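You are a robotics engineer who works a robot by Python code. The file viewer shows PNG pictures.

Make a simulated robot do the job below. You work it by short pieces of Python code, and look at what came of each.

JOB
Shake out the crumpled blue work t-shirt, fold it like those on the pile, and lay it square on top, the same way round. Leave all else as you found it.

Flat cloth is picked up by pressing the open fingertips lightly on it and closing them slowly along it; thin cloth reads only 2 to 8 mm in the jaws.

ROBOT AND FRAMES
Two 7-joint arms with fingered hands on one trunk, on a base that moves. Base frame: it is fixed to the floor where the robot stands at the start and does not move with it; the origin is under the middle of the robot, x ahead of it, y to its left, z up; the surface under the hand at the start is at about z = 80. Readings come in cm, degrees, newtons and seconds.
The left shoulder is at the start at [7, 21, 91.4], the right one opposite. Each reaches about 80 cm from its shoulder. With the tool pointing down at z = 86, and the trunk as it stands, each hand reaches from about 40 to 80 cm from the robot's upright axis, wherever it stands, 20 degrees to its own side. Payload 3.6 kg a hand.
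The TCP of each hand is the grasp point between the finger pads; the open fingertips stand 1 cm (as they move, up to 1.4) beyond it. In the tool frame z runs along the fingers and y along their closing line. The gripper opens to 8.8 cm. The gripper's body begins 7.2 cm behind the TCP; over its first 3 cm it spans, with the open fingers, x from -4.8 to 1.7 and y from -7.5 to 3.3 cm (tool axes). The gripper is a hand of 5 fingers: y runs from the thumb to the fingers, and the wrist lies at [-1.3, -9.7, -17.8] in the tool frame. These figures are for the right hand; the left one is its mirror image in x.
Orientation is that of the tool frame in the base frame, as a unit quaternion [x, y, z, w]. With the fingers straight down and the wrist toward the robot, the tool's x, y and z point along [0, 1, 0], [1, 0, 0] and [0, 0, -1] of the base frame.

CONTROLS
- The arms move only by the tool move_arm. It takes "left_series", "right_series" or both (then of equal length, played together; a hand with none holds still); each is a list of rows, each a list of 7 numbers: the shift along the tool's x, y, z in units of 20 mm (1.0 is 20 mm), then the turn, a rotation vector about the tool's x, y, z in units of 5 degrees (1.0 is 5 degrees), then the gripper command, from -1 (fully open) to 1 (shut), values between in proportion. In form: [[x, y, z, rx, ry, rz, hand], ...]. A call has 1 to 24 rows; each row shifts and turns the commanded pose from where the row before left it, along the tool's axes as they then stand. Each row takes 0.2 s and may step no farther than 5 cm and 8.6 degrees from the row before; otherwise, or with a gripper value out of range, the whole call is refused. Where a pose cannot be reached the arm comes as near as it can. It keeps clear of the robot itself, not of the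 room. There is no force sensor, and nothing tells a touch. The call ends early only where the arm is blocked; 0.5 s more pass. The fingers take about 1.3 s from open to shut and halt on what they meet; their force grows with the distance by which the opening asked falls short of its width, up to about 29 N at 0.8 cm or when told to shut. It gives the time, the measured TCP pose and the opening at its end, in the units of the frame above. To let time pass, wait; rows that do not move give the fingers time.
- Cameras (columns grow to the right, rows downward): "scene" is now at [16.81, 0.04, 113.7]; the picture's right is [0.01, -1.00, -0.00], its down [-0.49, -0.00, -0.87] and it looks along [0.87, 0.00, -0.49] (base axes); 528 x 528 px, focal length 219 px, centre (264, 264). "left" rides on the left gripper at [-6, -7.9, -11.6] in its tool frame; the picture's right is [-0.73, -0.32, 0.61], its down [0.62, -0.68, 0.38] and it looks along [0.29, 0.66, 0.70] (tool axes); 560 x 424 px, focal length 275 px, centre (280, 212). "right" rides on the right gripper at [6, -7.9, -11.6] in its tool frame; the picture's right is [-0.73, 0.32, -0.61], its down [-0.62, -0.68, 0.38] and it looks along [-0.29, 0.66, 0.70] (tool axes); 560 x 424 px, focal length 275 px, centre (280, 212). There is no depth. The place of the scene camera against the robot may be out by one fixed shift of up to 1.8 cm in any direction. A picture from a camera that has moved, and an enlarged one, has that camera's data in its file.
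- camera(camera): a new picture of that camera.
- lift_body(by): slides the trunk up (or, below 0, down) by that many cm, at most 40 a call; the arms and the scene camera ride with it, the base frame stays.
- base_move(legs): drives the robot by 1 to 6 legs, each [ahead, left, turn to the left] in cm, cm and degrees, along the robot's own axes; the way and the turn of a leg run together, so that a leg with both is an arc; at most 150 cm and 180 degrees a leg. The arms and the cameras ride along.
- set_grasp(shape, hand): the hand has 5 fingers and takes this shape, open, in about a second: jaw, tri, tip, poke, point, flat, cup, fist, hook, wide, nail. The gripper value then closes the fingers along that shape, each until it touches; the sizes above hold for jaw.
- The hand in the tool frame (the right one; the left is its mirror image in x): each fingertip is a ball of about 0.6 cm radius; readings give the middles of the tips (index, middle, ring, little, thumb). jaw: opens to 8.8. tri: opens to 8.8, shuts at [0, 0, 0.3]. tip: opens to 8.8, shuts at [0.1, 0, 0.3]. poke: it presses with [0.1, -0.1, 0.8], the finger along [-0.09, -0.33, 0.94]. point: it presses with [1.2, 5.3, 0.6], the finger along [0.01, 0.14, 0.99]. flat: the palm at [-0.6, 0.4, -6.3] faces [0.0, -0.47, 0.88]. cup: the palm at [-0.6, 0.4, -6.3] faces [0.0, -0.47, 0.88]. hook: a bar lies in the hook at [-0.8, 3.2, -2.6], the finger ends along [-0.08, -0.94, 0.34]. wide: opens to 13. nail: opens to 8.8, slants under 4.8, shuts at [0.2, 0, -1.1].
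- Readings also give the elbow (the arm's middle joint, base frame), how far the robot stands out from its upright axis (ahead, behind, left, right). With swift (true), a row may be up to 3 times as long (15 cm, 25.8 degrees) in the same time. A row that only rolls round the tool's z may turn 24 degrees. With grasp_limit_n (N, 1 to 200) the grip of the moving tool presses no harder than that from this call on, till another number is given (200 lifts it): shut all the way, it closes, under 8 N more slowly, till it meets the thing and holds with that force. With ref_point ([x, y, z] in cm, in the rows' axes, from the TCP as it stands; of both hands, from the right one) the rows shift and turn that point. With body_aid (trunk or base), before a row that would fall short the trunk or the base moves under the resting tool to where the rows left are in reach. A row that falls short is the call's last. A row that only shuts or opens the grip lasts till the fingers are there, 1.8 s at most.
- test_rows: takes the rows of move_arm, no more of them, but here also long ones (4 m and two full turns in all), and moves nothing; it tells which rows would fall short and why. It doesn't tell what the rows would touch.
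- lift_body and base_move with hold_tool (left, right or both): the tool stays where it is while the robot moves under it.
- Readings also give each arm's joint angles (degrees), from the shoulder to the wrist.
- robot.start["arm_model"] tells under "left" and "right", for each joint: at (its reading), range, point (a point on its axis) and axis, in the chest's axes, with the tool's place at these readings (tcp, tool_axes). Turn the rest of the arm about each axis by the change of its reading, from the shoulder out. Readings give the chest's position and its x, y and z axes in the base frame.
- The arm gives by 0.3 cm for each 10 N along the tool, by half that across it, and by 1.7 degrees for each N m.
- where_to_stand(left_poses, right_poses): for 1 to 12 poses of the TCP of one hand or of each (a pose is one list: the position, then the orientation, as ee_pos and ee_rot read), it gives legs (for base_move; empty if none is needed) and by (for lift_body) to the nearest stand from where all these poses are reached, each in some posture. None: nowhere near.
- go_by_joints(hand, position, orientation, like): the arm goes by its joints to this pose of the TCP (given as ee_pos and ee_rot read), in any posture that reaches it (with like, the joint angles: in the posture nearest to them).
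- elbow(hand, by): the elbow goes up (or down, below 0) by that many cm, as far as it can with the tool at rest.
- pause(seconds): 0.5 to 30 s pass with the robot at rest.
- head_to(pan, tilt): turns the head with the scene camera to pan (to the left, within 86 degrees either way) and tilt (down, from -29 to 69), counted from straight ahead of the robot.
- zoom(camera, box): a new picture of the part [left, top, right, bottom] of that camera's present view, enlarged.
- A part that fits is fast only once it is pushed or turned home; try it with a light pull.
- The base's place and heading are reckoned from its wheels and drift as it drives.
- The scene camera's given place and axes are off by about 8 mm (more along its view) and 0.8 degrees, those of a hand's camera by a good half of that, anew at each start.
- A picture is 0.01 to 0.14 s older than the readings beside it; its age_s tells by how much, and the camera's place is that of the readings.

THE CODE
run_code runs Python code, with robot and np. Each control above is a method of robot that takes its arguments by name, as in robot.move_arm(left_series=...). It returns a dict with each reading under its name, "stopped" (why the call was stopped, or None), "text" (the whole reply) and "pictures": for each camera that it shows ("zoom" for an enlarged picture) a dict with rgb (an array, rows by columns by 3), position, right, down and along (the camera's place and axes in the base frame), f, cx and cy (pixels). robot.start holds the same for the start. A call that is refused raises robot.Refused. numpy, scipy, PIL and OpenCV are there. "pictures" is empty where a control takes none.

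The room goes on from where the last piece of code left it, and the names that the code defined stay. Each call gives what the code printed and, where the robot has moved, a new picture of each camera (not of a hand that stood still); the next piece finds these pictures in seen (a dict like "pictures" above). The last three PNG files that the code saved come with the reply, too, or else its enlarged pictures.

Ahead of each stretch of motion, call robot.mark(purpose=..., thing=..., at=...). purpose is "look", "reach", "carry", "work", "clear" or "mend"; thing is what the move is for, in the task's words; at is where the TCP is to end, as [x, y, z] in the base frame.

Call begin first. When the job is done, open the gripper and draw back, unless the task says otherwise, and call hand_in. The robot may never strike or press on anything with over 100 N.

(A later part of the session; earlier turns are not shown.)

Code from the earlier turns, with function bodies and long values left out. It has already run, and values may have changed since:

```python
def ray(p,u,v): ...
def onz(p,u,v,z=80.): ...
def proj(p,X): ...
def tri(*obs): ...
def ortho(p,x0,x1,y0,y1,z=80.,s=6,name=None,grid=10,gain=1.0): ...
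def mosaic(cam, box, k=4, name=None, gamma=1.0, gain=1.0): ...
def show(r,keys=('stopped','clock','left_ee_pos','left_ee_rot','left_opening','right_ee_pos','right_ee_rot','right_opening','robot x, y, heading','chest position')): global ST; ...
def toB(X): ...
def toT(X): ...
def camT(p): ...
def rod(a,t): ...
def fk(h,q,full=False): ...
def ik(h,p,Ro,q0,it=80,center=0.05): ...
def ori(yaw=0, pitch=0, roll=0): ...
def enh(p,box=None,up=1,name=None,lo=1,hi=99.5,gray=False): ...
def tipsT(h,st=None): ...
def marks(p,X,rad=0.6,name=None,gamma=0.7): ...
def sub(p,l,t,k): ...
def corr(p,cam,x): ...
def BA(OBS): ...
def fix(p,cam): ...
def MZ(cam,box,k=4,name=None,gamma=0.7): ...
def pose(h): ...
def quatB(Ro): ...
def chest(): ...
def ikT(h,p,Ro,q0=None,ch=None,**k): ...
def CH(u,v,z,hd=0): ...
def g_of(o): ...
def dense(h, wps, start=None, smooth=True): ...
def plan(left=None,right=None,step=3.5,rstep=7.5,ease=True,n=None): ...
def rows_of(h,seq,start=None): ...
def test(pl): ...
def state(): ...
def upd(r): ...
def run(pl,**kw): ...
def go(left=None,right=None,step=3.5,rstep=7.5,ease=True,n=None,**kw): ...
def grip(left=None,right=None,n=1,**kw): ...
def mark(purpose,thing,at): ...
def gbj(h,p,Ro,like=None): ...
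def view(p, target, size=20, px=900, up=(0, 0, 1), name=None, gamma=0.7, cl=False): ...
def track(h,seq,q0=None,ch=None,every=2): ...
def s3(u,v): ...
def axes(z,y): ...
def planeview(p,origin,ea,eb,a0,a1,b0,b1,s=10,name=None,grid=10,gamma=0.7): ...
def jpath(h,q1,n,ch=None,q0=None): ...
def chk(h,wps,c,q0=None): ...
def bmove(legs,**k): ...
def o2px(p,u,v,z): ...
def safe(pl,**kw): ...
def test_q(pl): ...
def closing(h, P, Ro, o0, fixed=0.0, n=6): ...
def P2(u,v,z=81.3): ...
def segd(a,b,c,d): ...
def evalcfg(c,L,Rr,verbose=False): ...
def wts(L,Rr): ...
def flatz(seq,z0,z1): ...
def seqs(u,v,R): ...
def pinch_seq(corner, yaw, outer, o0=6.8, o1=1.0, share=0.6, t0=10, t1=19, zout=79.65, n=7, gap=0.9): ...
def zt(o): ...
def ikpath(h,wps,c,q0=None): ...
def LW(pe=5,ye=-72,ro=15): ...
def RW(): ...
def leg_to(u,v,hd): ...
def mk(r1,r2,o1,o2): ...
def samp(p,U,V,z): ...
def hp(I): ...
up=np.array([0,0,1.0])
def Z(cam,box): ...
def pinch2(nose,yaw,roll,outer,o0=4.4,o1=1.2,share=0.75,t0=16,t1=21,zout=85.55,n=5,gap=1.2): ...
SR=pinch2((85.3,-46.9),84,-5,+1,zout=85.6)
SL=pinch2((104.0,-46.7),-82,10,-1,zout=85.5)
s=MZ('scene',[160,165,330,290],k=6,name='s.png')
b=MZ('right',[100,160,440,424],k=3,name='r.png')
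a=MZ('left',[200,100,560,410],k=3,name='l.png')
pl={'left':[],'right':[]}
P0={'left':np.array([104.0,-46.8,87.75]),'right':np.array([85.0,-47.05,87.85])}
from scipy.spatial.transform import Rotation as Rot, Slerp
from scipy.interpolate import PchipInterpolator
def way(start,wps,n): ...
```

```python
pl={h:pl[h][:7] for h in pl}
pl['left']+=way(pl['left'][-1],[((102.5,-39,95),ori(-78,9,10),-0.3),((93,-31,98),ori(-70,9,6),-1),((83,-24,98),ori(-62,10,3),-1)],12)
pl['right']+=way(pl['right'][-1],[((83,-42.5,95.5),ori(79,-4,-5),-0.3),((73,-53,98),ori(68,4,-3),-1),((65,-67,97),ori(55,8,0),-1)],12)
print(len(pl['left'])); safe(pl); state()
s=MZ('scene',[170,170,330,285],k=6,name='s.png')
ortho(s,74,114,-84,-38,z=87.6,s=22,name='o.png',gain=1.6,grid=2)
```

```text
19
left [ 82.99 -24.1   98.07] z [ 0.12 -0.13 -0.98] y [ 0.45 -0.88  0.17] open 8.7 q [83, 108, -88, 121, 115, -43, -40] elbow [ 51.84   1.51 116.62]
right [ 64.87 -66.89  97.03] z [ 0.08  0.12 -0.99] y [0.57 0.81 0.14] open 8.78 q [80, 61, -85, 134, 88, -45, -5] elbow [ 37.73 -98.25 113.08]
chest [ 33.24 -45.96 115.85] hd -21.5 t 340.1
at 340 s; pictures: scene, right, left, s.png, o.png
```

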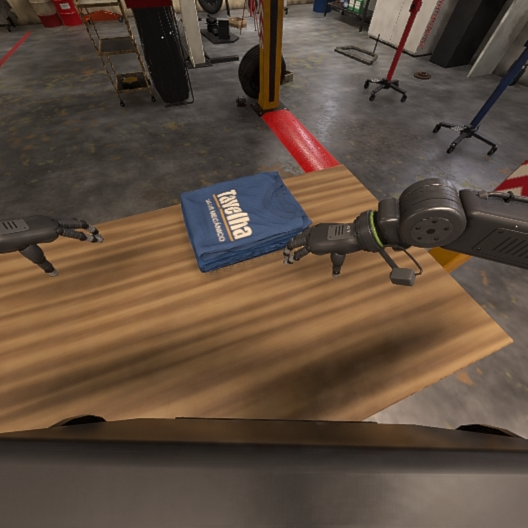

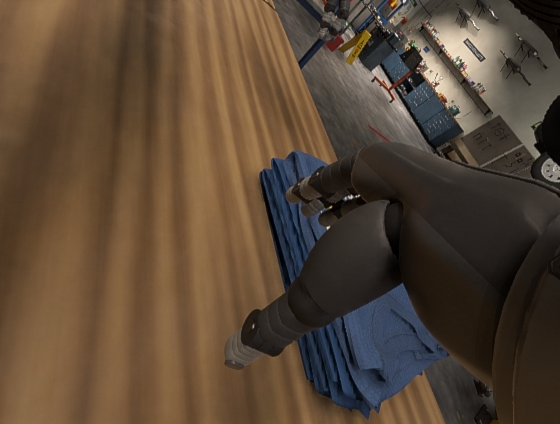

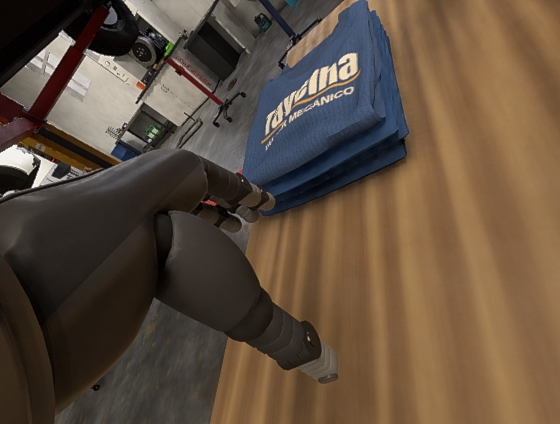

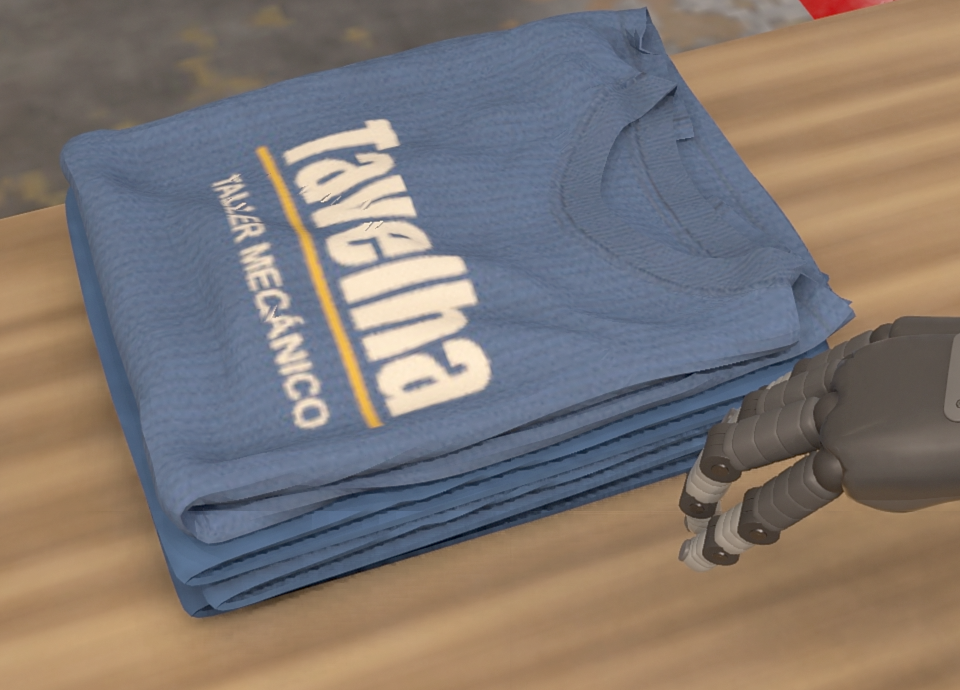

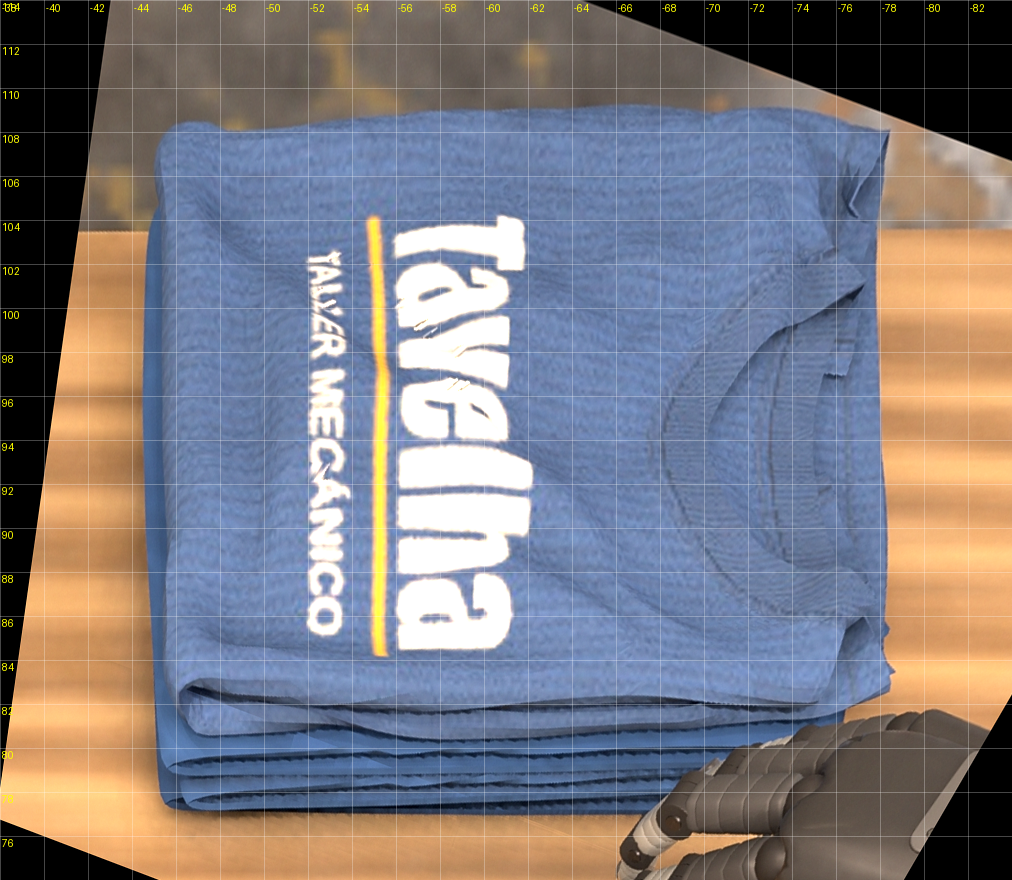

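```python
b=MZ('right',[285,275,460,424],k=5,name='r.png')
a=MZ('left',[235,0,420,225],k=4,name='l.png')
s2=MZ('scene',[255,165,325,245],k=6,name='s.png')
```

```text
at 340 s; pictures: r.png, l.png, s.png
```

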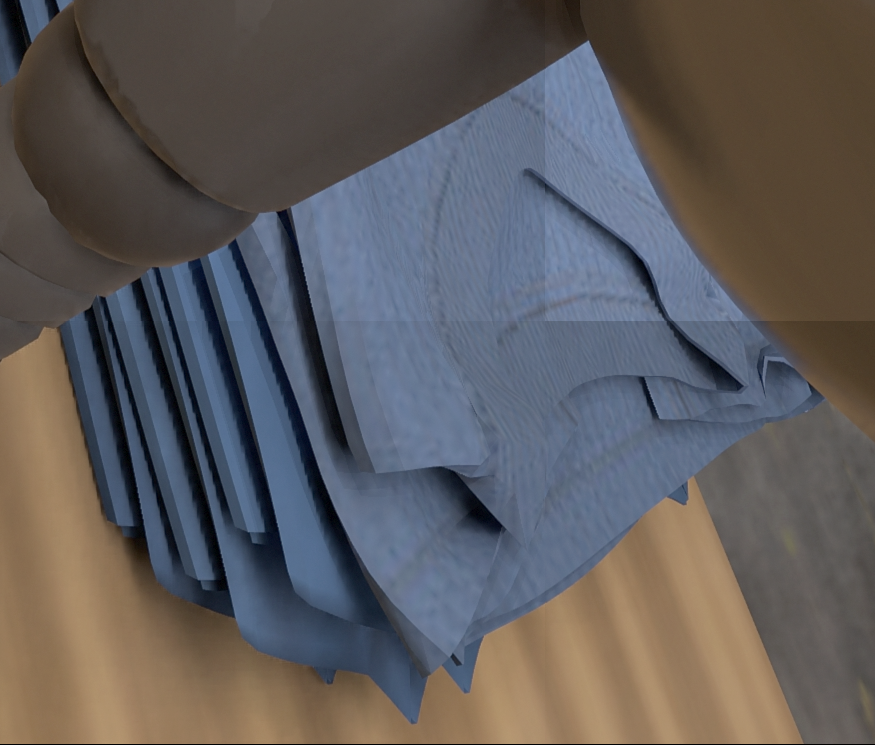

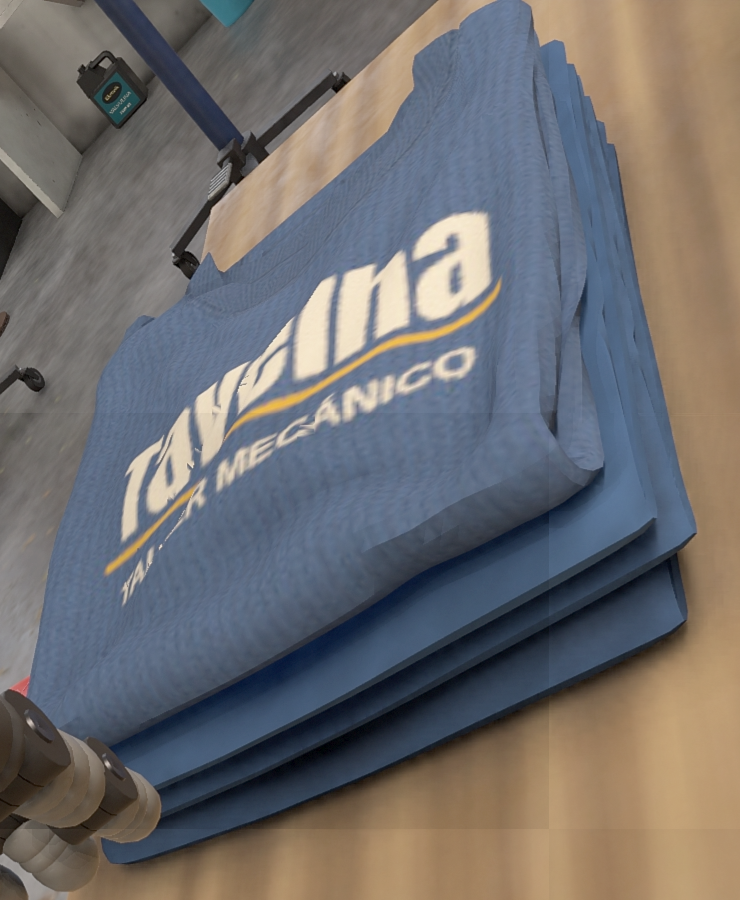

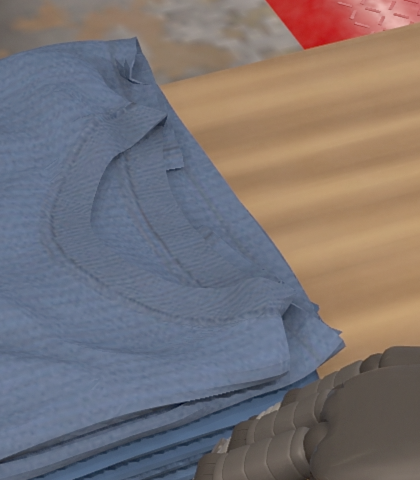

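```python
print('near hem',tri((s2,343,345),(b,427,677)))
print('far hem',tri((s2,135,38),(b,824,402)))
print('near shoulder',tri((s2,286,372),(b,374,472)))
print('near neck',tri((s2,303,290),(b,524,543)))
print('far neck',tri((s2,168,115),(b,745,386)))
print('pile near neck',onz(b,468,692,85.2),'pile near shoulder',onz(b,297,595,85.3))
print('my fold corner',tri((s,186,508),(a,556,440)))
print('pile corner',tri((s,186,585),(a,655,520)))
print('line near',tri((s,376,425),(a,500,280)),'line far',tri((s,261,148),(a,107,572)))
print('line hump',tri((s,305,242),(a,243,415)))
```

```text
near hem (array([ 83.51, -78.99,  86.49]), [0.04, 0.04])
far hem (array([108.36, -78.42,  87.24]), [0.12, 0.12])
near shoulder (array([ 81.99, -74.97,  87.78]), [0.02, 0.02])
near neck (array([ 85.49, -77.29,  88.7 ]), [0.22, 0.22])
far neck (array([ 99.89, -76.66,  88.52]), [0.13, 0.13])
pile near neck [ 86.6  -80.07  85.2 ] pile near shoulder [ 81.53 -76.92  85.3 ]
my fold corner (array([ 82.17, -46.47,  88.19]), [0.16, 0.16])
pile corner (array([ 80.9 , -45.36,  84.73]), [0.09, 0.09])
line near (array([ 83.31, -55.16,  88.7 ]), [0.08, 0.08]) line far (array([103.46, -54.92,  88.07]), [0.02, 0.02])
line hump (array([ 93.37, -54.98,  90.37]), [0.15, 0.15])
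at 340 s; pictures: none, as the robot has not moved
```

Request:
hand_in()

```text
Handed in.
```

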